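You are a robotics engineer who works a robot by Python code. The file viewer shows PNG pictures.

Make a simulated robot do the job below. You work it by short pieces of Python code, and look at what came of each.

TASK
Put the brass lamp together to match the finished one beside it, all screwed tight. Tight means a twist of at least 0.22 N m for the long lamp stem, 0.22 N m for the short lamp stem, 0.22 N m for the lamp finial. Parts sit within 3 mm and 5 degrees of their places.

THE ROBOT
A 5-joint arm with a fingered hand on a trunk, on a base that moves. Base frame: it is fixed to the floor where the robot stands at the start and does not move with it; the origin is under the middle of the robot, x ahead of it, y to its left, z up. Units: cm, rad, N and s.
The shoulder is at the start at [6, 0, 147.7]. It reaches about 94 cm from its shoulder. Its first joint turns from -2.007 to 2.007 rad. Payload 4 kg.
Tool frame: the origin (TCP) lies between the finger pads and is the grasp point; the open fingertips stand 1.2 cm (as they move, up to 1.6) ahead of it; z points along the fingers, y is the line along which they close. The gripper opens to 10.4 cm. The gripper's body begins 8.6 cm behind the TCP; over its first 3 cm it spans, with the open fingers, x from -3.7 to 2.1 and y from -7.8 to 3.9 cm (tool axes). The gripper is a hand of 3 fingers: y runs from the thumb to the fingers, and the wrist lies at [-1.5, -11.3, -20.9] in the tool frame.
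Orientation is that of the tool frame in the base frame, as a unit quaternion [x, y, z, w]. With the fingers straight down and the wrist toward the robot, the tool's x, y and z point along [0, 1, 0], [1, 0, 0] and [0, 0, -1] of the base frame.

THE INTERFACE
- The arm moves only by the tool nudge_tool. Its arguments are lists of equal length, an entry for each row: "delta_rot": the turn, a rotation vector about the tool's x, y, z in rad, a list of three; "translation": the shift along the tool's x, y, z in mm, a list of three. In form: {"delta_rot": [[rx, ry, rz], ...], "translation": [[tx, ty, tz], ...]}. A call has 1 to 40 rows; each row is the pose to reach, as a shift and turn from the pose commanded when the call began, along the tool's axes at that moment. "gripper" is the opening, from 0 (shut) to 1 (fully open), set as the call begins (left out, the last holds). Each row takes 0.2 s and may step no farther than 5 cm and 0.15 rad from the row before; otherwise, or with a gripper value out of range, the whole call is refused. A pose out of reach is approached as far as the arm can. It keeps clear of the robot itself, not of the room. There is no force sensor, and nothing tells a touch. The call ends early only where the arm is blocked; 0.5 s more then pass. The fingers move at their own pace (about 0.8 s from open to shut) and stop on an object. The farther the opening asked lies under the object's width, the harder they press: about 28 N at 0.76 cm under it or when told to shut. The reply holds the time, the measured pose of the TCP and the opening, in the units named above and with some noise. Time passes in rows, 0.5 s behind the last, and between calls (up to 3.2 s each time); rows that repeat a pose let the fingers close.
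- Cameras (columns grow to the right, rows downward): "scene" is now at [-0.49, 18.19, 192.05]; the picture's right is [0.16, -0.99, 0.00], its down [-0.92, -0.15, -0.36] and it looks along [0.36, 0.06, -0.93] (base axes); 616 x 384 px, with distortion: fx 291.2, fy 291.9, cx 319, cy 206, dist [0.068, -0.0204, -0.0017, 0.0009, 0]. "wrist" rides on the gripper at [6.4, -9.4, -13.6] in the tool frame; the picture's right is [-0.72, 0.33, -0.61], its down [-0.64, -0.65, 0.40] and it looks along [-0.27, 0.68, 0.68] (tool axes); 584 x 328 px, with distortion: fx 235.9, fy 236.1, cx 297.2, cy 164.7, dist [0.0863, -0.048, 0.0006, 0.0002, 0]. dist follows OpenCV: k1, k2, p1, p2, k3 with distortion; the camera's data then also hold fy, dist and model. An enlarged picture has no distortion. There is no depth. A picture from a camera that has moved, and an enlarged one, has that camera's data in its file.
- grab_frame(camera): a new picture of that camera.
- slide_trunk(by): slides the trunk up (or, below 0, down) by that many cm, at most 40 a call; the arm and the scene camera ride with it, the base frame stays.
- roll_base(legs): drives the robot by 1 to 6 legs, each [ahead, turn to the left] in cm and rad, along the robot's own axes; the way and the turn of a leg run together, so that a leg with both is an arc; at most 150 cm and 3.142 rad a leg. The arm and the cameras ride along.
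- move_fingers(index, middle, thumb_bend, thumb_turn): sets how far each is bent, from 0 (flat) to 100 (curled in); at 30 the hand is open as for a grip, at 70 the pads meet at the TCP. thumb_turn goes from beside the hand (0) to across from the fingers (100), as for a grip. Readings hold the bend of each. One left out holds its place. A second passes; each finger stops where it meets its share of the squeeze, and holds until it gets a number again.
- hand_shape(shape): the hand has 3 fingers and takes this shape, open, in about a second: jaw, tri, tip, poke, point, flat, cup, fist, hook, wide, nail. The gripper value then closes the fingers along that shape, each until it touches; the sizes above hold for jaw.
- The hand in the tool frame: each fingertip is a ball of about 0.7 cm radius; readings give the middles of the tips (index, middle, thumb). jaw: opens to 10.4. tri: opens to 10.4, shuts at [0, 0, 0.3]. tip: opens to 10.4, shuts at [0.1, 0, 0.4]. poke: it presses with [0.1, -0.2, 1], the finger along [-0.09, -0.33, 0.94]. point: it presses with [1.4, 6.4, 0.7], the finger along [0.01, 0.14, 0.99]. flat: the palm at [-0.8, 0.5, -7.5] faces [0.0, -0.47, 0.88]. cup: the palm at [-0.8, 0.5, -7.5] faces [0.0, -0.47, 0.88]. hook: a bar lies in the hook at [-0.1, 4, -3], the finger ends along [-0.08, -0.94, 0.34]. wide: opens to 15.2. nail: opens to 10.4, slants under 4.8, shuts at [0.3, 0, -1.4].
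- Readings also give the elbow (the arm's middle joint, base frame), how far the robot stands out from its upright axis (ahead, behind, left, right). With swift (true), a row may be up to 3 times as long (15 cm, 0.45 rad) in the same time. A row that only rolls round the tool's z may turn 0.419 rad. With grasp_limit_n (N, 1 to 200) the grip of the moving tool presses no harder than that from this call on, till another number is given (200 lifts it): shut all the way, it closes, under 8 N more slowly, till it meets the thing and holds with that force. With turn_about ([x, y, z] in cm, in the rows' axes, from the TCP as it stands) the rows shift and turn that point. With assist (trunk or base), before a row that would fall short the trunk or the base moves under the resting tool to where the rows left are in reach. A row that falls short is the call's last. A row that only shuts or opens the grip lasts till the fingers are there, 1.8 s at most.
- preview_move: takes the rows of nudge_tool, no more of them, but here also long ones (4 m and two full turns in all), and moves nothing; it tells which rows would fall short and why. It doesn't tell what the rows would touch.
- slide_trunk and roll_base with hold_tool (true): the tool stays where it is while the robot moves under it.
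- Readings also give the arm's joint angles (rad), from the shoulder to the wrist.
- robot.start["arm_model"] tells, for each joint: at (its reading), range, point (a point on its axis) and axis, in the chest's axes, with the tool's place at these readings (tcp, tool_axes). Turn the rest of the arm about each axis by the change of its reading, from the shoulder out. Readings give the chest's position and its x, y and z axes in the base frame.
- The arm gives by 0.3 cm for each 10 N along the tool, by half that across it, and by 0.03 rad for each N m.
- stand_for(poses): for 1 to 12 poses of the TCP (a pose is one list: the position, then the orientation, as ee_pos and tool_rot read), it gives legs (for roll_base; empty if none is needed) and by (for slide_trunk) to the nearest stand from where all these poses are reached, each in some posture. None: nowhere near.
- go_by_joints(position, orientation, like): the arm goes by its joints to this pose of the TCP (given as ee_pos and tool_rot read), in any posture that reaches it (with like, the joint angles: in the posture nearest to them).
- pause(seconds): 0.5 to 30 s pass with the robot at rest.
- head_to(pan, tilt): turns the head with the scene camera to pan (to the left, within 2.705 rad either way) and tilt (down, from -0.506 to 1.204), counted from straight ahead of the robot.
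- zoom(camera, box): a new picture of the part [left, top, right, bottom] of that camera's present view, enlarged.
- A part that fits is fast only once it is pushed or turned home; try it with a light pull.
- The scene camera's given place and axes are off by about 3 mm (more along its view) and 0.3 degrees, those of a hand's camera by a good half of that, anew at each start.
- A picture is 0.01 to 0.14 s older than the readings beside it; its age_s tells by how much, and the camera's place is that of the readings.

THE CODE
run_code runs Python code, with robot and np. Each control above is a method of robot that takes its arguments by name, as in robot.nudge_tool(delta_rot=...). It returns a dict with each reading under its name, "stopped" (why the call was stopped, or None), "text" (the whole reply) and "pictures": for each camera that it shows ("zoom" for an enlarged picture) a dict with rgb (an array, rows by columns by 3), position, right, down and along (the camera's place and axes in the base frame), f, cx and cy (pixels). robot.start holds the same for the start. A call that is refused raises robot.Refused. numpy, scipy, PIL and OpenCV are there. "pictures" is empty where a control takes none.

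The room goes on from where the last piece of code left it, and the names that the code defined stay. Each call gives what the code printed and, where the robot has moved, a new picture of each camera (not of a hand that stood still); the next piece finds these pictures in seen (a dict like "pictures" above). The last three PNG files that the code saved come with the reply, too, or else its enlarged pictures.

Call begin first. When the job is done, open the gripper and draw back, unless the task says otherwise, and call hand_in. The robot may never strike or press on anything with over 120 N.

Request:
begin()

```text
The code runs in /workdir/runs/start0.
t: 0.0
ee_pos: [12.25, 28.46, 102.89]
tool_rot: [0.872, -0.101, 0.041, -0.477]
opening: 10.38
shape: jaw
bend: [30.0, 30.0, 30.0, 97.0]
fingertips: [[0.6, 5.78, 0.31], [-1.1, 5.87, 0.38], [0.02, -5.94, 0.17]]
joint angles: [1.723, 2.491, 0.0, 2.475, 0.0, -1.47, 0.07]
elbow: [3.24, -17.47, 118.42]
trunk travel left (down, up): [-99.0, 0.0]
robot x, y, heading: [-0.21, 0.27, 0.0]
stands out: [28.6, 28.6, 32.8, 32.6]
chest position: [-0.01, -0.01, 147.7]
chest axes: [[1.0, 0.0, 0.0], [0.0, 1.0, -0.0001], [0.0, 0.0001, 1.0]]
head pan, tilt: [0.161, 1.201]
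at 0 s; pictures: scene, wrist
```

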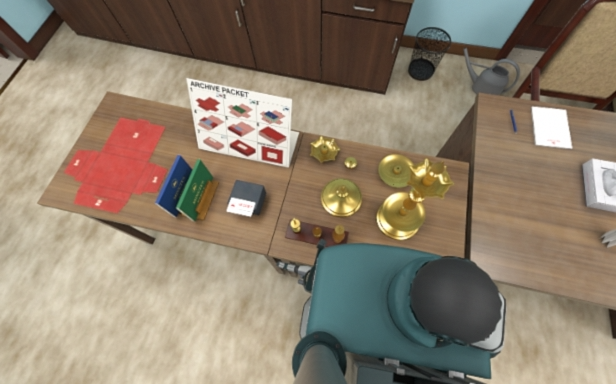

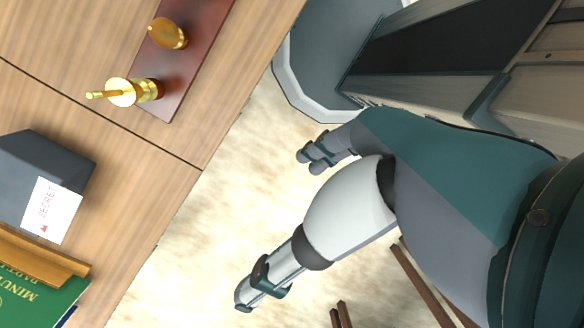

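```python
import json
print({k:v for k,v in robot.start.items() if k not in ('pictures',)})
for k,p in robot.start['pictures'].items():
    print(k,{a:b for a,b in p.items() if a!='rgb'})
r=robot.zoom(camera='scene',box=[270,120,470,260])
print(r['text'])
r=robot.zoom(camera='scene',box=[275,195,365,255])
r=robot.zoom(camera='scene',box=[370,150,470,245])
```

```text
{'stopped': None, 'text': 't: 0.0\nee_pos: [12.25, 28.46, 102.89]\ntool_rot: [0.872, -0.101, 0.041, -0.477]\nopening: 10.38\nshape: jaw\nbend: [30.0, 30.0, 30.0, 97.0]\nfingertips: [[0.6, 5.78, 0.31], [-1.1, 5.87, 0.38], [0.02, -5.94, 0.17]]\njoint angles: [1.723, 2.491, 0.0, 2.475, 0.0, -1.47, 0.07]\nelbow: [3.24, -17.47, 118.42]\ntrunk travel left (down, up): [-99.0, 0.0]\nrobot x, y, heading: [-0.21, 0.27, 0.0]\nstands out: [28.6, 28.6, 32.8, 32.6]\nchest position: [-0.01, -0.01, 147.7]\nchest axes: [[1.0, 0.0, 0.0], [0.0, 1.0, -0.0001], [0.0, 0.0001, 1.0]]\nhead pan, tilt: [0.161, 1.201]', 't': 0.0, 'ee_pos': [12.25, 28.46, 102.89], 'tool_rot': [0.872, -0.101, 0.041, -0.477], 'opening': 10.38, 'shape': 'jaw', 'bend': [30.0, 30.0, 30.0, 97.0], 'fingertips': [[0.6, 5.78, 0.31], [-1.1, 5.87, 0.38], [0.02, -5.94, 0.17]], 'joint angles': [1.723, 2.491, 0.0, 2.475, 0.0, -1.47, 0.07], 'elbow': [3.24, -17.47, 118.42], 'trunk travel left (down, up)': [-99.0, 0.0], 'robot x, y, heading': [-0.21, 0.27, 0.0], 'stands out': [28.6, 28.6, 32.8, 32.6], 'chest position': [-0.01, -0.01, 147.7], 'chest axes': [[1.0, 0.0, 0.0], [0.0, 1.0, -0.0001], [0.0, 0.0001, 1.0]], 'head pan, tilt': [0.161, 1.201], 'arm_model': {'at': [1.72316, 2.49111, 0.0, 2.47488, 0.0, -1.46974, 0.06912], 'range': [[-1.95477, 1.95477], [-0.31416, 2.70526], [0.0, 0.0], [0.03491, 2.56563], [0.0, 0.0], [-2.00713, 2.00713], [-3.00197, 3.00197]], 'point':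 [[6.0, -0.01, -9.99], [6.0, -0.01, 0.01], [5.07, -6.1, -8.1], [3.33, -17.38, -29.26], [5.14, -5.6, -30.03], [8.69, 17.47, -23.99], [9.06, 19.88, -30.55]], 'axis': [[0.0, 0.0001, -1.0], [0.9884, -0.1519, 0.0], [0.0, 0.0, 0.0], [0.9884, -0.1519, 0.0], [0.0, 0.0, 0.0], [0.9884, -0.1519, 0.0], [0.0527, 0.3431, -0.9378]], 'slides': [False, False, False, False, False, False, False], 'tcp': [12.15, 28.45, -44.87], 'tool_axes': [[0.9762, -0.2155, -0.024], [-0.1362, -0.5237, -0.841], [0.1686, 0.8242, -0.5406]]}}
scene {'position': array([ -0.49,  18.19, 192.05]), 'right': array([ 1.605e-01, -9.870e-01,  1.000e-04]), 'down': array([-0.9199, -0.1496, -0.3624]), 'along': array([ 0.3577,  0.0581, -0.932 ]), 'f': 291.2, 'cx': 319.0, 'cy': 206.0, 'fy': 291.9, 'dist': array([ 0.068 , -0.0204, -0.0017,  0.0009,  0.    ]), 'model': 'radial', 'age_s': 0.043}
wrist {'position': array([ 17.51,  20.74, 117.73]), 'right': array([-0.8499, -0.5218,  0.073 ]), 'down': array([-0.4692,  0.8127,  0.3456]), 'along': array([-0.2396,  0.2595, -0.9356]), 'f': 235.9, 'cx': 297.2, 'cy': 164.7, 'fy': 236.1, 'dist': array([ 0.0863, -0.048 ,  0.0006,  0.0002,  0.    ]), 'model': 'radial', 'age_s': 0.053}
2.77 times; it has an f, cx and cy of its own
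at 0 s; pictures: 002_zoom.png, 003_zoom.png, 004_zoom.png
```

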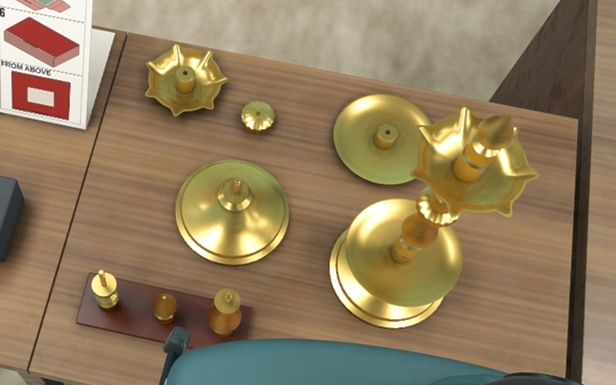

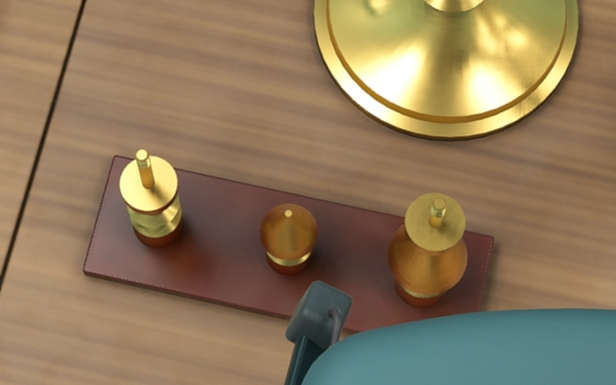

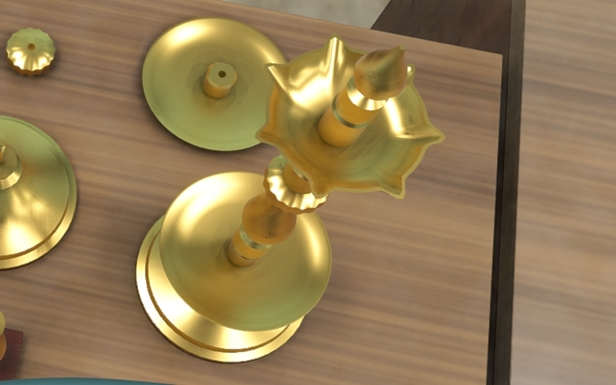

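```python
import time, os
print(os.getcwd())
lib = r'''
import numpy as np, cv2
from scipy.spatial.transform import Rotation as Rot
from scipy.optimize import least_squares
from PIL import Image
np.set_printoptions(precision=3,suppress=True,linewidth=160)
AM=robot.start['arm_model']
Q0=np.array(AM['at']); JP=np.array(AM['point']); JA=np.array(AM['axis']); RNG=np.array(AM['range'])
TCP0=np.array(AM['tcp']); R0=Rot.from_matrix(np.array(AM['tool_axes']).T).as_matrix()
def fk_chest(q):
    R=R0.copy(); p=TCP0.copy()
    for i in [6,5,3,1,0]:
        a=JA[i]/np.linalg.norm(JA[i]); Ri=Rot.from_rotvec(a*(q[i]-Q0[i])).as_matrix()
        p=JP[i]+Ri@(p-JP[i]); R=Ri@R
    return p,R
AX=R0.T@JA[6]; AX/=np.linalg.norm(AX)
def camK(c):
    return np.array([[c['f'],0,c['cx']],[0,c.get('fy',c['f']),c['cy']],[0,0,1.]])
def camR(c):
    return np.array([c['right'],c['down'],c['along']],float)
def camD(c):
    d=c.get('dist'); return np.zeros(5) if d is None else np.array(d,float)
def ray(c,u,v):
    n=cv2.undistortPointsIter(np.array([[[u,v]]],float),camK(c),camD(c),None,None,(cv2.TERM_CRITERIA_COUNT|cv2.TERM_CRITERIA_EPS,50,1e-9))[0,0]
    d=camR(c).T@np.array([n[0],n[1],1.]); return np.array(c['position'],float),d/np.linalg.norm(d)
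def proj(c,P):
    P=np.atleast_2d(np.array(P,float)); X=(P-np.array(c['position']))@camR(c).T
    uv,_=cv2.projectPoints(X,np.zeros(3),np.zeros(3),camK(c),camD(c)); return uv[:,0,:].squeeze()
def onz(c,u,v,z):
    o,d=ray(c,u,v); return o+d*(z-o[2])/d[2]
def tri(obs):
    A=np.zeros((3,3)); b=np.zeros(3); rs=[ray(*o) for o in obs]
    for o,d in rs:
        M=np.eye(3)-np.outer(d,d); A+=M; b+=M@o
    P=np.linalg.solve(A,b)
    return P,[round(float(np.linalg.norm(np.cross(P-o,d))),3) for o,d in rs]
def save(img,name,scale=1):
    a=img['rgb'] if isinstance(img,dict) else img
    im=Image.fromarray(np.ascontiguousarray(a).astype(np.uint8))
    if scale!=1: im=im.resize((int(im.width*scale),int(im.height*scale)),Image.LANCZOS)
    im.save(name if name.endswith('.png') else name+'.png')
'''
open('lib0.py','w').write(lib); exec(lib)
print(AX)
S0=robot.start['pictures']['scene']
Z0=robot.zoom(camera='scene',box=[270,120,470,260])['pictures']['zoom']
print({a:b for a,b in Z0.items() if a!='rgb'})
r=robot.zoom(camera='scene',box=[295,125,395,187])
r=robot.zoom(camera='scene',box=[300,165,400,227])
print([m for m in dir(robot) if not m.startswith('_')])
```

```text
/workdir/runs/start0
[0.    0.602 0.799]
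{'position': array([ -0.49,  18.19, 192.05]), 'right': array([ 0.161, -0.987,  0.   ]), 'down': array([-0.92 , -0.15 , -0.362]), 'along': array([ 0.358,  0.058, -0.932]), 'f': 807.6, 'cx': 170.0, 'cy': 235.9, 'age_s': 0.043}
['Refused', 'start']
at 0 s; pictures: 005_zoom.png, 006_zoom.png, 007_zoom.png
```

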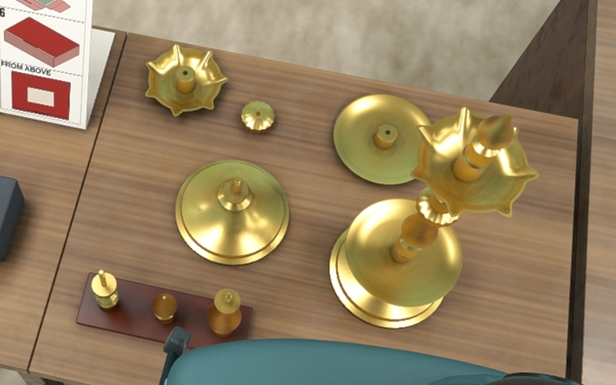

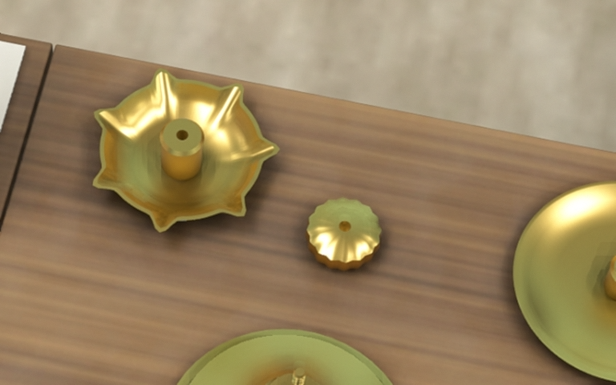

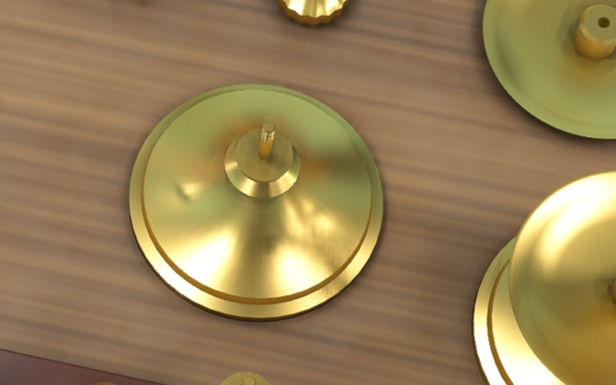

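```python
for z in (70,75,80):
    print(z,[onz(S0,u,v,z) for u,v in [(269,256),(341,198),(300,131),(468,162)]])
FK_F=[]
for b in (0,15,30,40,50,60,70):
    r=robot.move_fingers(index=b,middle=b,thumb_bend=20)
    print(b,r['bend'],r['fingertips'],r['opening']); FK_F.append((r['bend'],r['fingertips']))
for b in (80,90,100):
    r=robot.move_fingers(index=b,middle=b,thumb_bend=10)
    print(b,r['bend'],r['fingertips'],r['opening']); FK_F.append((r['bend'],r['fingertips']))
r=robot.move_fingers(index=20,middle=20)
for b in (0,30,40,50,60,70,80,90,100):
    r=robot.move_fingers(thumb_bend=b)
    print(b,r['bend'],r['fingertips'],r['opening']); FK_F.append((r['bend'],r['fingertips']))
for tt in (100,85,70,50):
    r=robot.move_fingers(thumb_bend=50,thumb_turn=tt)
    print(tt,r['bend'],r['fingertips'],r['opening']); FK_F.append((r['bend'],r['fingertips']))
r=robot.hand_shape(shape='jaw'); print(r['text'])
```

```text
70 [array([20.757, 42.939, 70.   ]), array([51.794, 16.56 , 70.   ]), array([84.168, 41.516, 70.   ]), array([ 79.26 , -39.528,  70.   ])]
75 [array([19.886, 41.925, 75.   ]), array([49.652, 16.627, 75.   ]), array([80.7 , 40.56, 75.  ]), array([ 75.993, -37.164,  75.   ])]
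80 [array([19.016, 40.911, 80.   ]), array([47.511, 16.693, 80.   ]), array([77.232, 39.605, 80.   ]), array([ 72.726, -34.799,  80.   ])]
0 [12.0, 2.0, 25.0, 99.0] [[0.98, 8.2, -1.0], [-1.1, 10.29, -1.7], [-0.08, -6.68, -0.2]] 13.52
15 [15.0, 15.0, 22.0, 99.0] [[0.86, 7.84, -0.7], [-1.14, 8.39, -0.37], [-0.12, -6.81, -0.23]] 13.17
30 [32.0, 30.0, 24.0, 97.0] [[0.58, 5.76, 0.32], [-1.04, 5.94, 0.33], [-0.12, -6.81, -0.23]] 11.06
40 [40.0, 40.0, 24.0, 98.0] [[0.65, 4.62, 0.37], [-1.16, 4.73, 0.36], [0.0, -6.6, -0.23]] 9.94
50 [50.0, 50.0, 23.0, 98.0] [[0.64, 3.24, 0.37], [-1.15, 3.29, 0.43], [-0.15, -6.85, -0.17]] 8.64
60 [60.0, 60.0, 22.0, 98.0] [[0.55, 2.01, 0.44], [-1.08, 2.01, 0.42], [-0.15, -6.85, -0.17]] 7.36
70 [70.0, 70.0, 21.0, 98.0] [[0.56, 0.69, 0.47], [-1.1, 0.7, 0.4], [-0.15, -6.85, -0.17]] 6.08
80 [79.0, 80.0, 4.0, 100.0] [[0.3, -1.0, -1.08], [-1.06, -0.95, -1.6], [-0.14, -7.46, -0.48]] 4.99
90 [88.0, 90.0, 5.0, 100.0] [[0.36, -1.7, -3.47], [-0.99, -1.45, -3.99], [-0.14, -7.46, -0.48]] 5.05
100 [98.0, 100.0, 5.0, 100.0] [[0.5, -0.86, -5.46], [-1.01, -0.68, -5.75], [-0.14, -7.46, -0.48]] 6.81
0 [50.0, 32.0, 0.0, 100.0] [[0.64, 3.72, -0.31], [-1.1, 5.76, 0.01], [-0.24, -7.8, -0.79]] 9.99
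30 [32.0, 20.0, 27.0, 97.0] [[0.7, 5.93, -0.04], [-1.07, 7.66, 0.08], [0.01, -6.02, 0.3]] 10.4
40 [21.0, 20.0, 33.0, 97.0] [[0.67, 7.21, -0.38], [-1.07, 7.66, 0.08], [0.21, -4.73, 0.37]] 10.58
50 [21.0, 20.0, 36.0, 97.0] [[0.67, 7.21, -0.38], [-1.07, 7.66, 0.08], [0.32, -3.88, 0.45]] 9.7
60 [21.0, 20.0, 62.0, 97.0] [[0.67, 7.21, -0.38], [-1.07, 7.66, 0.08], [0.44, -2.2, 0.31]] 7.93
70 [21.0, 20.0, 72.0, 98.0] [[0.67, 7.21, -0.38], [-1.07, 7.66, 0.08], [0.6, -0.93, 0.3]] 6.66
80 [21.0, 20.0, 93.0, 84.0] [[0.67, 7.21, -0.38], [-1.07, 7.66, 0.08], [0.5, 0.87, -0.32]] 4.91
90 [21.0, 20.0, 93.0, 83.0] [[0.67, 7.21, -0.38], [-1.07, 7.66, 0.08], [0.56, 2.66, -1.78]] 3.36
100 [21.0, 20.0, 100.0, 76.0] [[0.67, 7.21, -0.38], [-1.07, 7.66, 0.08], [0.99, 3.73, -3.39]] 3.16
100 [21.0, 20.0, 60.0, 93.0] [[0.67, 7.21, -0.38], [-1.07, 7.66, 0.08], [1.17, -2.14, 0.35]] 8.03
85 [21.0, 20.0, 53.0, 88.0] [[0.67, 7.21, -0.38], [-1.07, 7.66, 0.08], [2.06, -3.65, 0.21]] 9.39
70 [21.0, 20.0, 50.0, 74.0] [[0.67, 7.21, -0.38], [-1.07, 7.66, 0.08], [4.06, -3.53, -0.3]] 9.76
50 [21.0, 20.0, 45.0, 57.0] [[0.67, 7.21, -0.38], [-1.07, 7.66, 0.08], [6.46, -3.19, -1.44]] 10.37
t: 28.3
ee_pos: [12.26, 28.47, 102.89]
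tool_rot: [0.872, -0.101, 0.041, -0.477]
opening: 9.81
shape: jaw
bend: [32.0, 30.0, 33.0, 97.0]
fingertips: [[0.55, 5.56, 0.42], [-1.05, 5.88, 0.43], [0.07, -5.95, 0.31]]
joint angles: [1.723, 2.491, 0.0, 2.475, 0.0, -1.47, 0.068]
elbow: [3.24, -17.47, 118.42]
trunk travel left (down, up): [-99.0, 0.0]
robot x, y, heading: [-0.21, 0.27, 0.0]
stands out: [28.6, 28.6, 32.8, 32.6]
chest position: [-0.01, -0.01, 147.7]
chest axes: [[1.0, 0.0, 0.0], [0.0, 1.0, -0.0001], [0.0, 0.0001, 1.0]]
head pan, tilt: [0.161, 1.201]
at 28 s; pictures: scene, wrist
```

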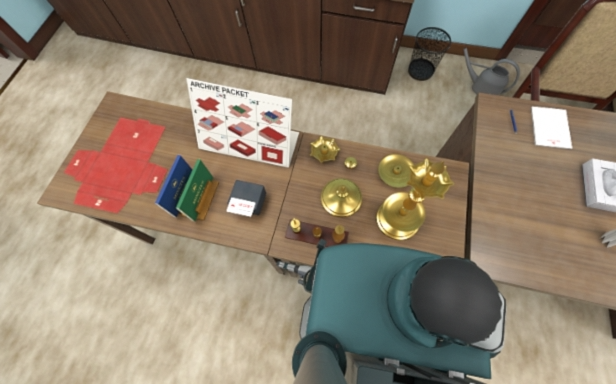

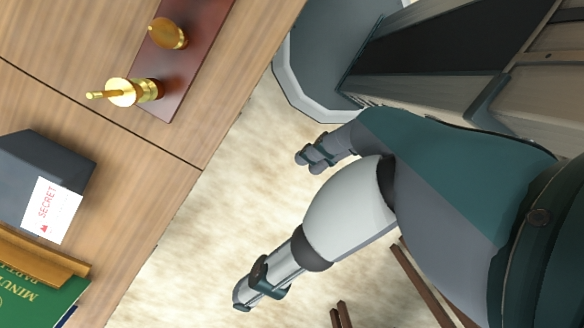

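```python
W0=seen['wrist']
ZW0=robot.zoom(camera='wrist',box=[70,0,250,130])['pictures']['zoom']
ims=[]
for pan,tilt in [(1.5,1.0),(2.7,1.0),(-1.5,1.0),(-2.7,1.0)]:
    r=robot.head_to(pan=pan,tilt=tilt); ims.append(r['pictures']['scene']['rgb']); print({a:b for a,b in r['pictures']['scene'].items() if a in('position','along')})
save(np.vstack([np.hstack(ims[:2]),np.hstack(ims[2:])]),'around')
save(ZW0,'zw0')
r=robot.head_to(pan=0,tilt=1.1)
```

```text
Traceback (most recent call last):
  File "code4", line 6, in <module>
    r=robot.head_to(pan=pan,tilt=tilt); ims.append(r['pictures']['scene']['rgb']); print({a:b for a,b in r['pictures']['scene'].items() if a in('position','along')})
                                                   ~~~~~~~~~~~~~^^^^^^^^^
KeyError: 'scene'
at 30 s; pictures: scene, wrist, 034_zoom.png
```

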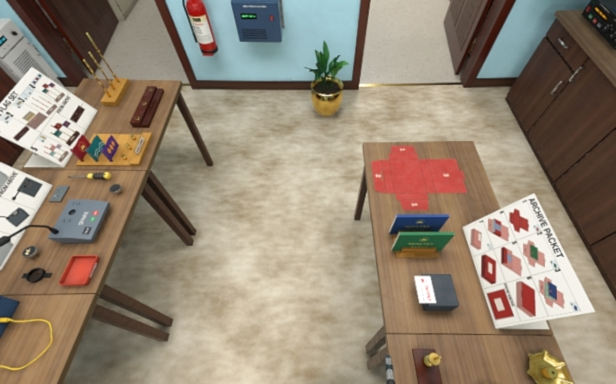

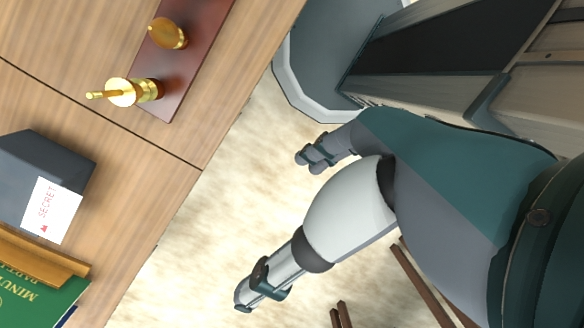

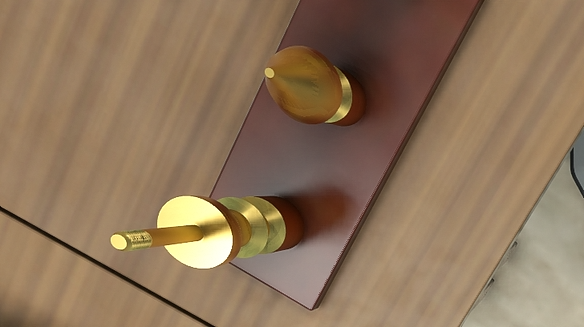

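```python
def grab(cam): return robot.grab_frame(camera=cam)['pictures'][cam]
def zoom(cam,box): return robot.zoom(camera=cam,box=[float(b) for b in box])['pictures']['zoom']
SL=grab('scene'); print({a:b for a,b in SL.items() if a in('position','along')})
ims=[]
for pan,tilt in [(2.7,1.1),(-2.7,1.1),(-1.5,1.0),(0,1.1)]:
    r=robot.head_to(pan=pan,tilt=tilt); c=grab('scene'); ims.append(c['rgb']); print({a:b for a,b in c.items() if a in('position','along')})
save(np.vstack([np.hstack(ims[:2]),np.hstack(ims[2:])]),'around')
for z in (75,):
    print([onz(SL,u,v,z) for u,v in [(181,81),(98,295),(365,143),(385,333)]])
print(tri([(Z0,*(np.array([0,0])+[101,272])),(ZW0,118,242)]))
print(tri([(Z0,163,297),(ZW0,269,73)]))
print(tri([(Z0,77,323),(ZW0,311,309)]))
print(tri([(S0,269,256),(W0,202,170)]))
```

```text
{'position': array([ -5.52,  24.24, 193.3 ]), 'along': array([ 0.038,  0.538, -0.842])}
{'position': array([-11.71,  20.  , 192.65]), 'along': array([-0.41 ,  0.194, -0.891])}
{'position': array([-11.72,  14.6 , 192.65]), 'along': array([-0.411, -0.194, -0.891])}
{'position': array([ -5.5 ,  10.34, 193.32]), 'along': array([ 0.039, -0.54 , -0.841])}
{'position': array([  0.32,  17.29, 192.66]), 'along': array([ 0.455, -0.001, -0.89 ])}
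[array([-82.084, 200.849,  75.   ]), array([-89.759,  64.451,  75.   ]), array([ 28.218, 139.346,  75.   ]), array([20.401, 41.994, 75.   ])]
(array([31.957, 32.351, 91.454]), [0.392, 0.392])
(array([30.056, 23.818, 90.081]), [0.263, 0.263])
(array([28.607, 36.594, 76.734]), [0.587, 0.587])
(array([20.709, 42.192, 74.869]), [0.815, 0.815])
at 43 s; pictures: scene, wrist, around.png
```

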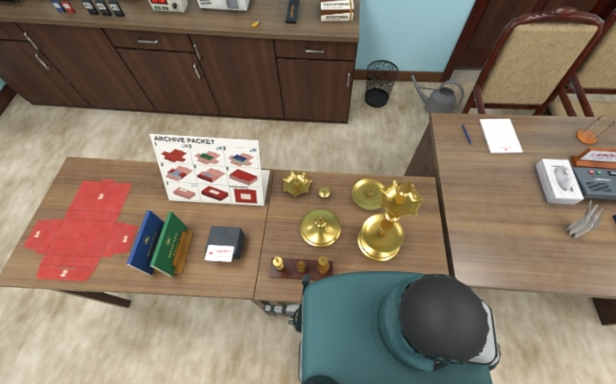

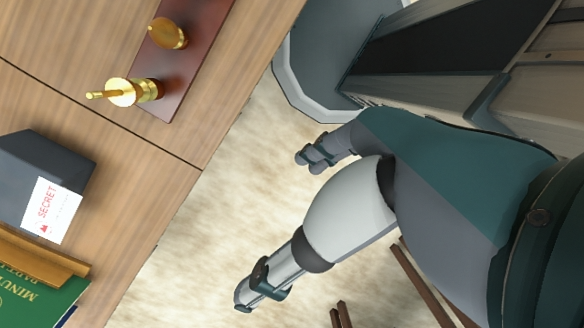

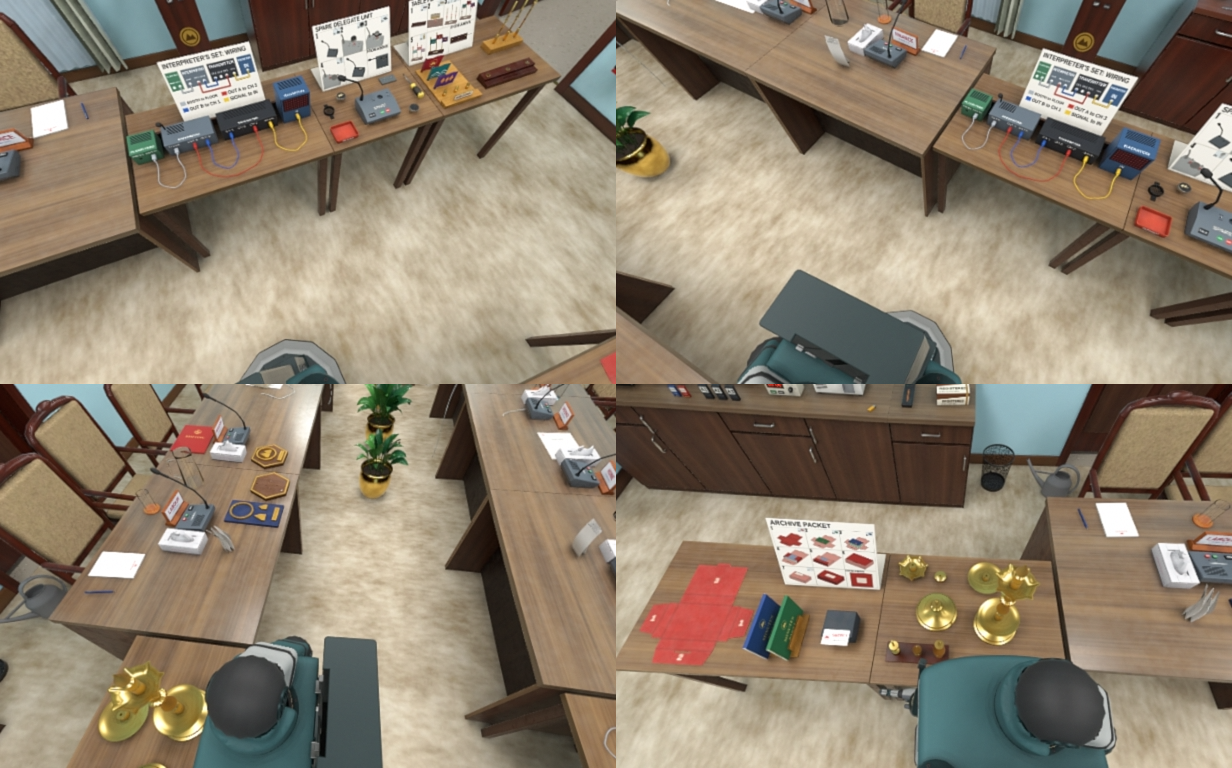

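```python
SA=grab('scene')
ZA={}
for k,b in dict(stand=[255,235,355,297],base=[272,195,372,257],bowl=[262,155,362,217],lamp=[335,170,455,270]).items():
    ZA[k]=zoom('scene',b)
r=robot.roll_base(legs=[[-35,0]]); print(r['text'])
r=robot.slide_trunk(by=-40); print(r['text'])
r=robot.slide_trunk(by=-18); print(r['text'])
r=robot.head_to(pan=-0.1,tilt=0.5)
SB=grab('scene'); print(SB['position'])
save(SB,'sb')
```

```text
t: 48.1
ee_pos: [-23.44, 28.43, 102.82]
tool_rot: [0.872, -0.097, 0.041, -0.478]
opening: 9.79
shape: jaw
bend: [32.0, 30.0, 33.0, 97.0]
fingertips: [[0.55, 5.56, 0.42], [-1.05, 5.88, 0.43], [-0.02, -5.91, 0.22]]
joint angles: [1.724, 2.491, 0.0, 2.475, 0.0, -1.47, 0.068]
elbow: [-31.58, -17.67, 118.26]
trunk travel left (down, up): [-99.0, 0.0]
robot x, y, heading: [-35.13, 0.29, 0.004]
stands out: [28.6, 28.6, 32.8, 32.6]
chest position: [-35.5, -0.03, 147.73]
chest axes: [[1.0, 0.0075, 0.0022], [-0.0075, 1.0, -0.0001], [-0.0022, 0.0001, 1.0]]
head pan, tilt: [-0.002, 1.098]
t: 53.7
ee_pos: [-23.28, 28.4, 62.85]
tool_rot: [0.872, -0.098, 0.04, -0.479]
opening: 9.79
shape: jaw
bend: [32.0, 30.0, 33.0, 97.0]
fingertips: [[0.55, 5.56, 0.42], [-1.05, 5.88, 0.43], [-0.02, -5.91, 0.22]]
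joint angles: [1.724, 2.491, 0.0, 2.471, 0.0, -1.464, 0.068]
elbow: [-31.76, -17.68, 78.71]
trunk travel left (down, up): [-59.0, 40.0]
robot x, y, heading: [-35.09, 0.29, 0.004]
stands out: [28.6, 28.6, 32.8, 32.6]
chest position: [-35.17, -0.14, 107.94]
chest axes: [[1.0, 0.0071, 0.0], [-0.0071, 1.0, -0.0001], [0.0, 0.0001, 1.0]]
head pan, tilt: [-0.002, 1.098]
t: 56.5
ee_pos: [-23.27, 28.44, 44.9]
tool_rot: [0.872, -0.098, 0.04, -0.479]
opening: 9.79
shape: jaw
bend: [32.0, 30.0, 33.0, 97.0]
fingertips: [[0.55, 5.56, 0.42], [-1.05, 5.88, 0.43], [-0.02, -5.91, 0.22]]
joint angles: [1.724, 2.491, 0.0, 2.477, 0.0, -1.471, 0.068]
elbow: [-31.84, -17.49, 60.45]
trunk travel left (down, up): [-41.0, 58.0]
robot x, y, heading: [-35.09, 0.29, 0.004]
stands out: [28.6, 28.6, 32.8, 32.6]
chest position: [-35.26, -0.14, 89.76]
chest axes: [[1.0, 0.0071, 0.0], [-0.0071, 1.0, -0.0001], [0.0, 0.0001, 1.0]]
head pan, tilt: [-0.002, 1.098]
[-32.22  16.3  139.44]
at 58 s; pictures: scene, wrist, sb.png
```

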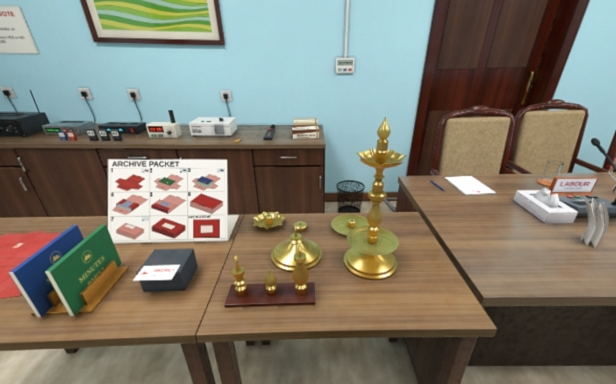

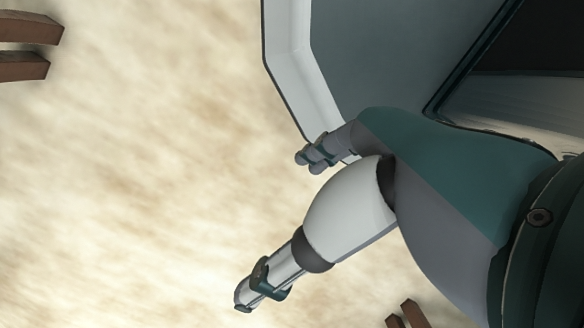

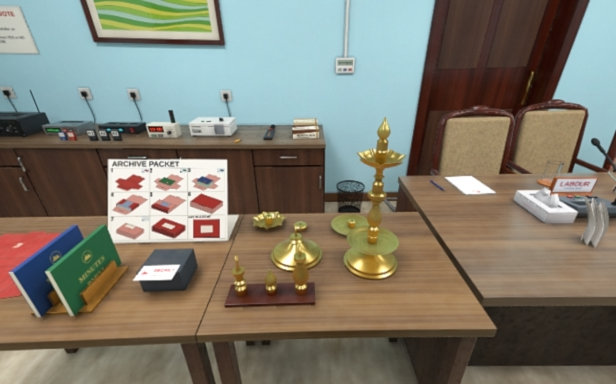

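```python
ZB={}
for k,b in dict(top=[330,112,433,176],mid=[325,165,428,229],bot=[320,220,423,284],stand=[218,245,321,309],base=[240,205,343,269]).items():
    ZB[k]=zoom('scene',b)
save(np.vstack([ZB[k]['rgb'] for k in('top','mid','bot')]),'lamp')
save(ZB['stand'],'stand',2); save(ZB['base'],'base',2)
```

```text
at 61 s; pictures: lamp.png, stand.png, base.png
```

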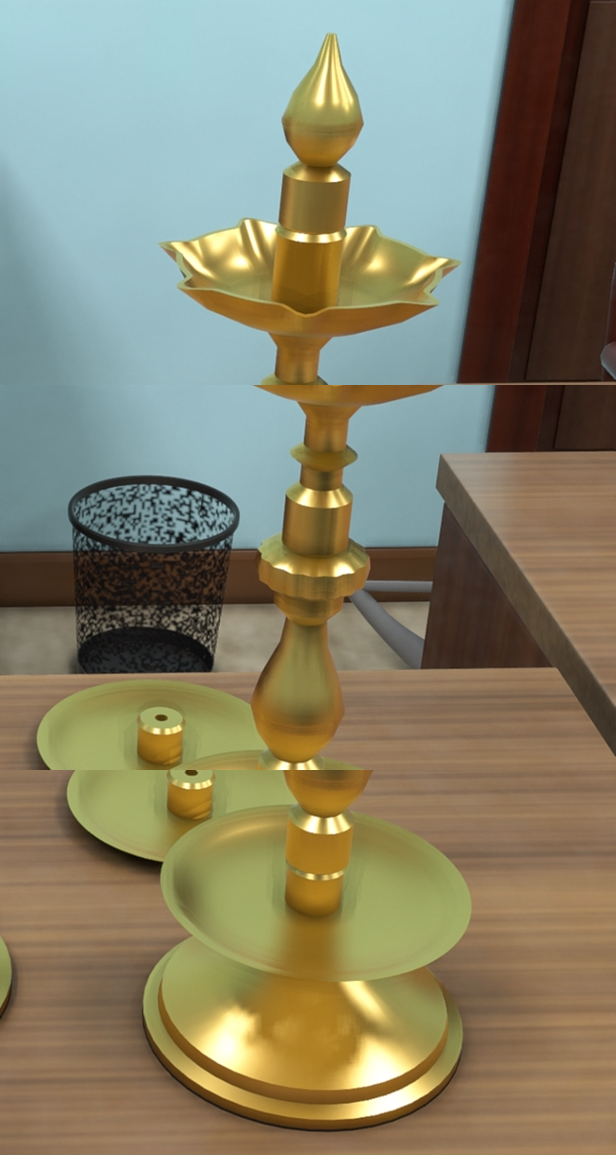

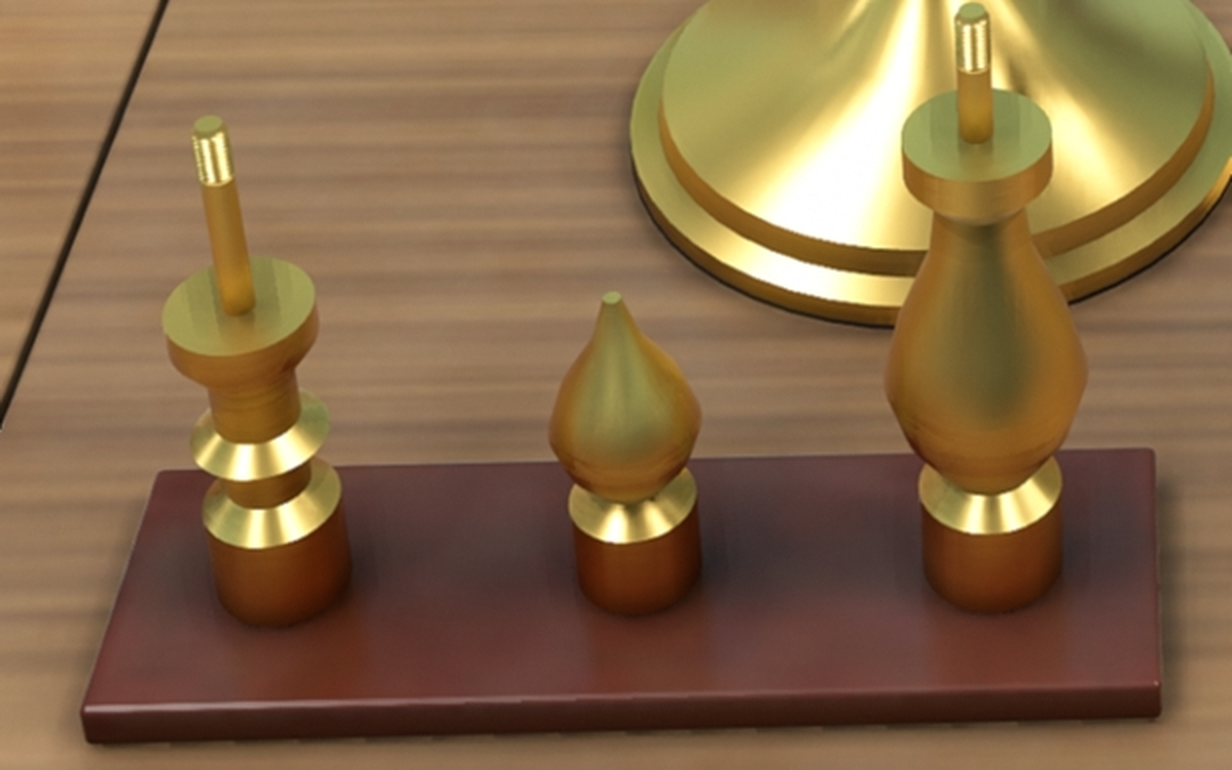

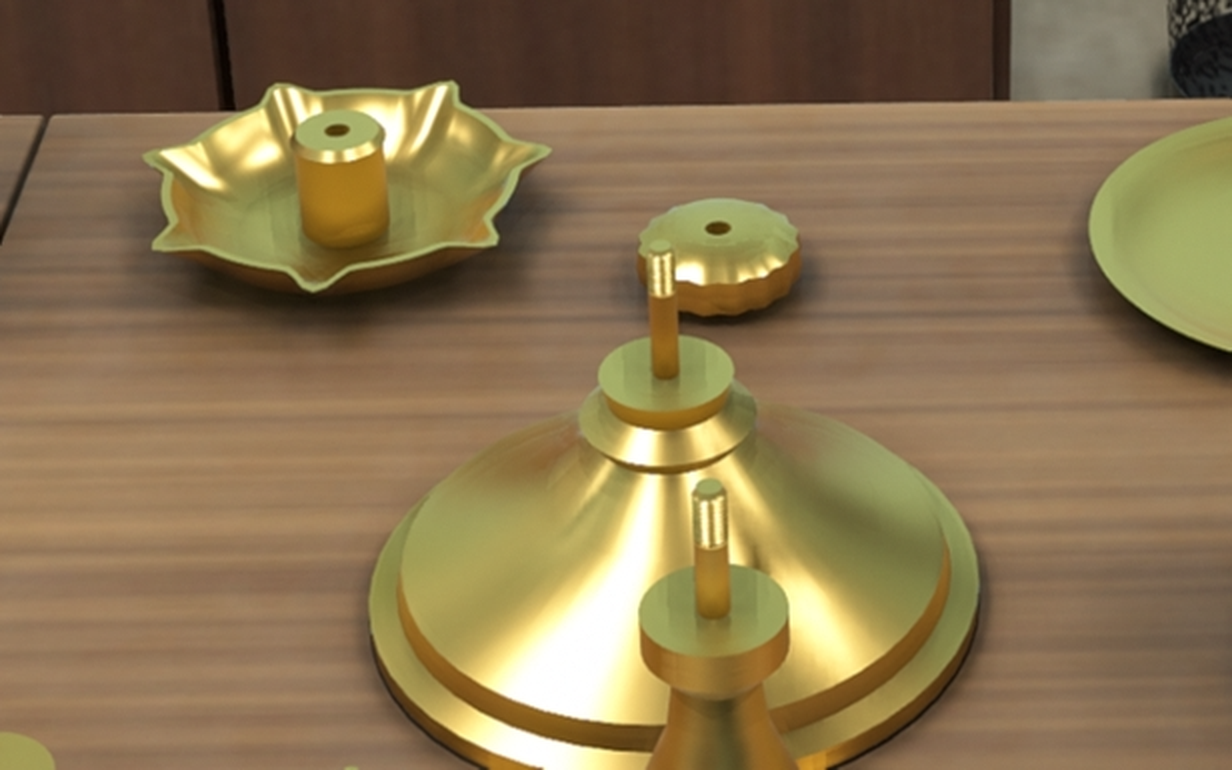

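```python
save(ZA['stand'],'a_stand',2); save(ZA['bowl'],'a_base',2); save(ZA['lamp'],'a_lamp',2)
```

```text
at 61 s; pictures: a_stand.png, a_base.png, a_lamp.png
```

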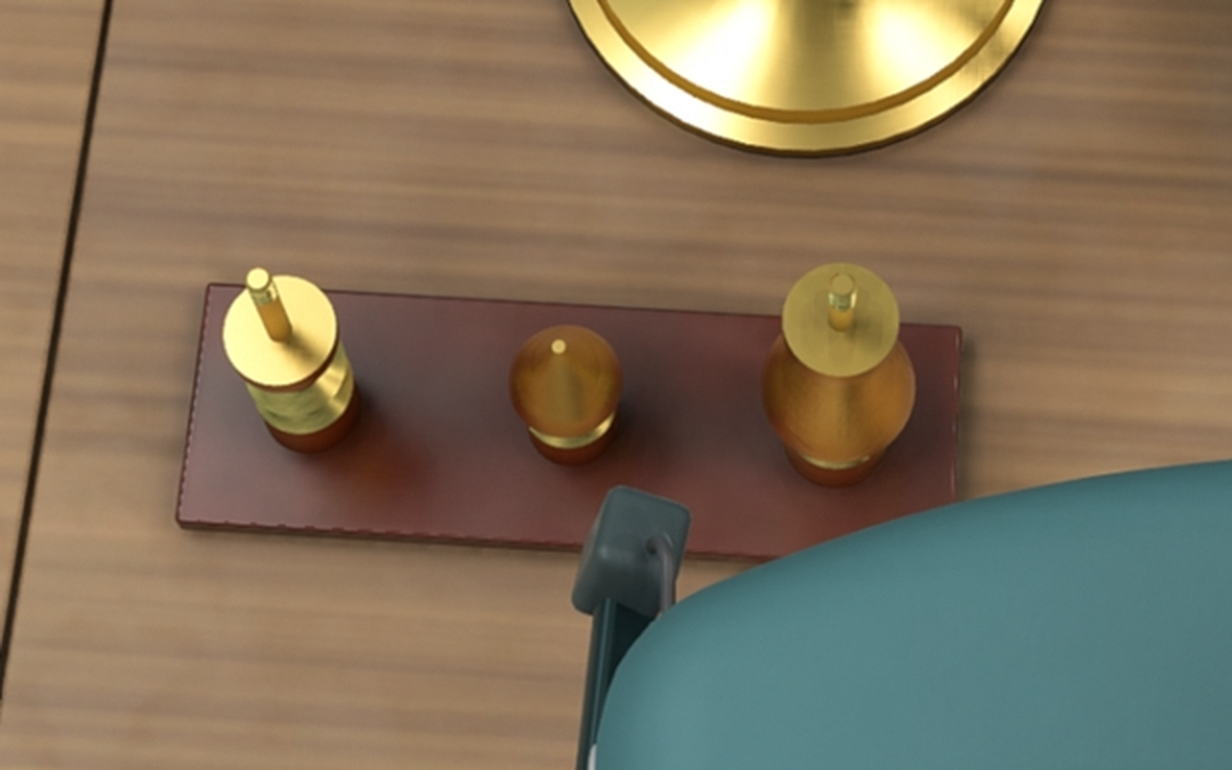

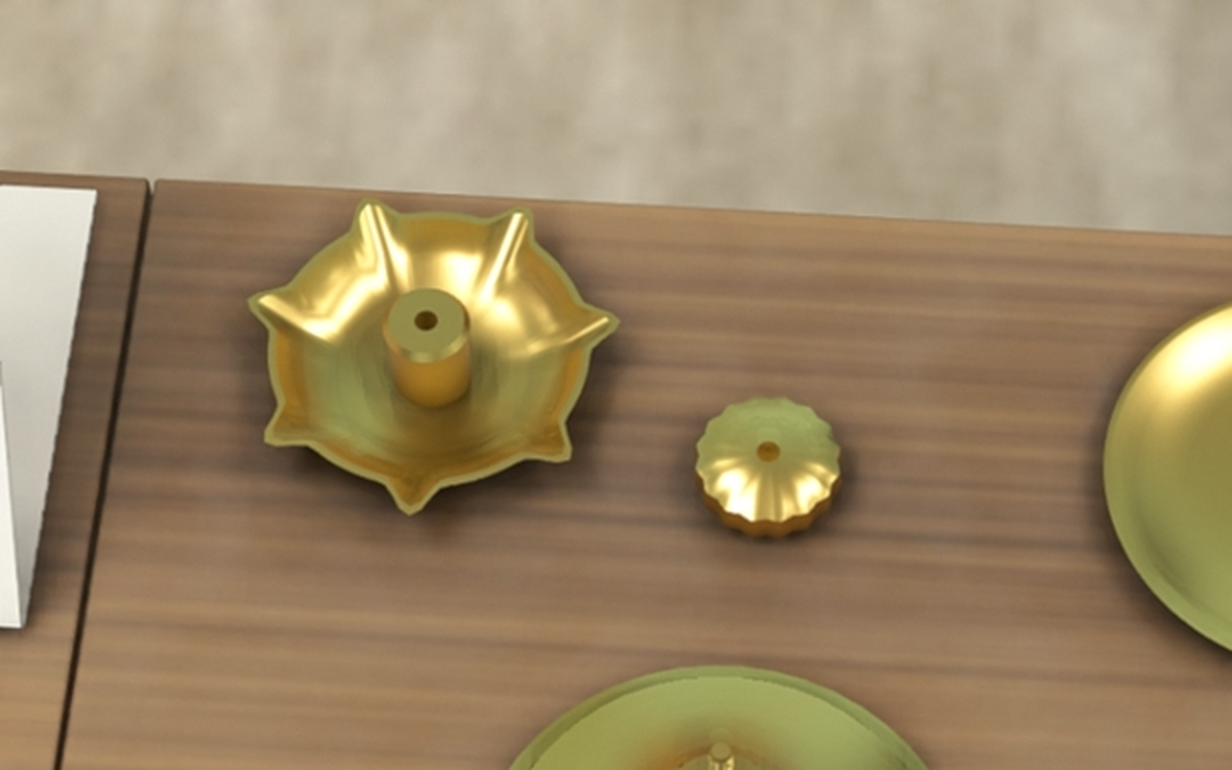

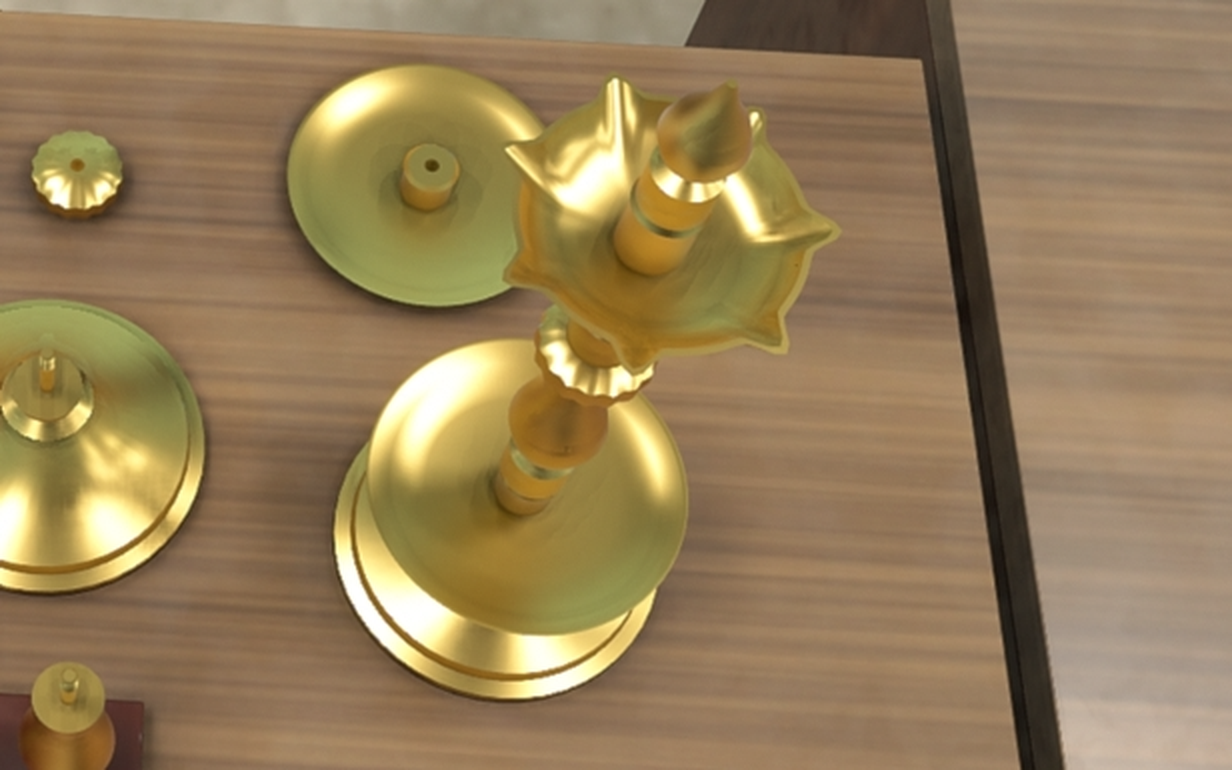

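```python
def h(u,v,s=2): return ((u+0.5)/s-0.5,(v+0.5)/s-0.5)
pts=dict(
 short_tip=[(ZA['stand'],*h(258,279)),(ZB['stand'],*h(208,124))],
 short_top=[(ZA['stand'],*h(280,331)),(ZB['stand'],*h(240,307))],
 fin_tip=[(ZA['stand'],*h(558,346)),(ZB['stand'],*h(612,297))],
 long_tip=[(ZA['stand'],*h(842,285)),(ZB['stand'],*h(972,11))],
 long_top=[(ZA['stand'],*h(841,320)),(ZB['stand'],*h(977,135))],
 boardFL=[(ZA['stand'],*h(207,284)),(ZB['stand'],*h(157,471))],
 boardFR=[(ZA['stand'],*h(962,326)),(ZB['stand'],*h(1155,449))],
 boardNL=[(ZA['stand'],*h(176,520)),(ZB['stand'],*h(81,711))],
 bowl_hole=[(ZA['bowl'],*h(426,320)),(ZB['base'],*h(337,130))],
 bowl_sp=[(ZA['bowl'],*h(620,322)),(ZB['base'],*h(552,149))],
 bowl_sp2=[(ZA['bowl'],*h(410,514)),(ZB['base'],*h(313,292))],
 bead_hole=[(ZA['bowl'],*h(768,451)),(ZB['base'],*h(717,228))],
 base_tip=[(ZA['bowl'],*h(720,751)),(ZB['base'],*h(659,246))],
 base_top=[(ZA['lamp'],*h(47,387)),(ZB['base'],*h(666,373))],
 dish_hole=[(ZA['lamp'],*h(431,165)),(ZB['mid'],161,717-385)],
 lamp_tip=[(ZA['lamp'],*h(731,87)),(ZB['top'],331,34)],
 tablecorner=[(ZA['bowl'],*h(152,179)),(ZB['base'],*h(48,115))],
)
P={}
for k,o in pts.items():
    P[k],e=tri(o); print(k,P[k],e)
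```

```text
short_tip [31.846 32.776 90.593] [0.006, 0.006]
short_top [31.833 32.775 85.334] [0.024, 0.024]
fin_tip [31.338 24.27  85.389] [0.013, 0.013]
long_tip [30.817 15.737 93.297] [0.005, 0.005]
long_top [30.81  15.728 89.876] [0.012, 0.012]
boardFL [35.956 36.541 76.745] [0.025, 0.025]
boardFR [34.515 11.524 76.691] [0.008, 0.008]
boardNL [28.109 36.951 76.809] [0.035, 0.035]
bowl_hole [71.149 27.453 79.453] [0.001, 0.001]
bowl_sp [72.126 20.314 77.738] [0.001, 0.001]
bowl_sp2 [63.943 27.926 77.643] [0.008, 0.008]
bead_hole [66.557 14.814 77.695] [0.013, 0.013]
base_tip [49.583 16.681 87.814] [0.009, 0.009]
base_top [49.58  16.657 83.597] [0.0, 0.0]
dish_hole [66.061 -5.856 78.522] [0.009, 0.009]
lamp_tip [ 43.655  -7.913 123.077] [0.046, 0.046]
tablecorner [80.199 38.76  75.386] [0.018, 0.018]
at 61 s; pictures: none, as the robot has not moved
```

```python
lib1=r'''
def rect(c,xy,z0,z1,w,ppc=50,grid=True):
    o=np.array(c['position']); d=np.array([xy[0]-o[0],xy[1]-o[1],0.]); d/=np.linalg.norm(d); rt=np.array([d[1],-d[0],0])
    us=np.arange(-w,w,1/ppc); zs=np.arange(z1,z0,-1/ppc)
    U,Z=np.meshgrid(us,zs); Pw=np.array([xy[0],xy[1],0])+U[...,None]*rt+Z[...,None]*np.array([0,0,1.])
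    uv=proj(c,Pw.reshape(-1,3)).reshape(U.shape+(2,)).astype(np.float32)
    im=cv2.remap(np.ascontiguousarray(c['rgb']),uv[...,0],uv[...,1],cv2.INTER_CUBIC)
    if grid:
        ov=im.copy()
        for z in range(int(np.ceil(z0)),int(z1)+1):
            y=int(round((z1-z)*ppc)); cv2.line(ov,(0,y),(im.shape[1],y),(255,255,255),1); cv2.putText(im,str(z),(2,y-2),0,0.4,(255,255,255),1); cv2.putText(ov,str(z),(2,y-2),0,0.4,(255,255,255),1)
        for u in range(-int(w),int(w)+1):
            x=int(round((u+w)*ppc)); cv2.line(ov,(x,0),(x,im.shape[0]),(255,255,255) if u else (0,255,255),1)
        im=cv2.addWeighted(im,0.65,ov,0.35,0)
    return im
'''
open('lib1.py','w').write(lib1); exec(lib1)
save(np.hstack([rect(ZB['stand'],P[k],75,94,3.5) for k in('short_top','fin_tip','long_top')]),'r1')
a=rect(ZB['base'],P['base_tip'],72,89,11); b=rect(ZB['base'],P['bead_hole'],72,89,4)
save(np.hstack([a,b]),'r2')
ZB['dish']=zoom('scene',[310,195,413,259])
a=rect(ZB['base'],P['bowl_hole'],71,83,8); b=rect(ZB['dish'],P['dish_hole'],71,83,9)
save(np.hstack([a,b]),'r3',0.8)
```

```text
at 63 s; pictures: r1.png, r2.png, r3.png
```

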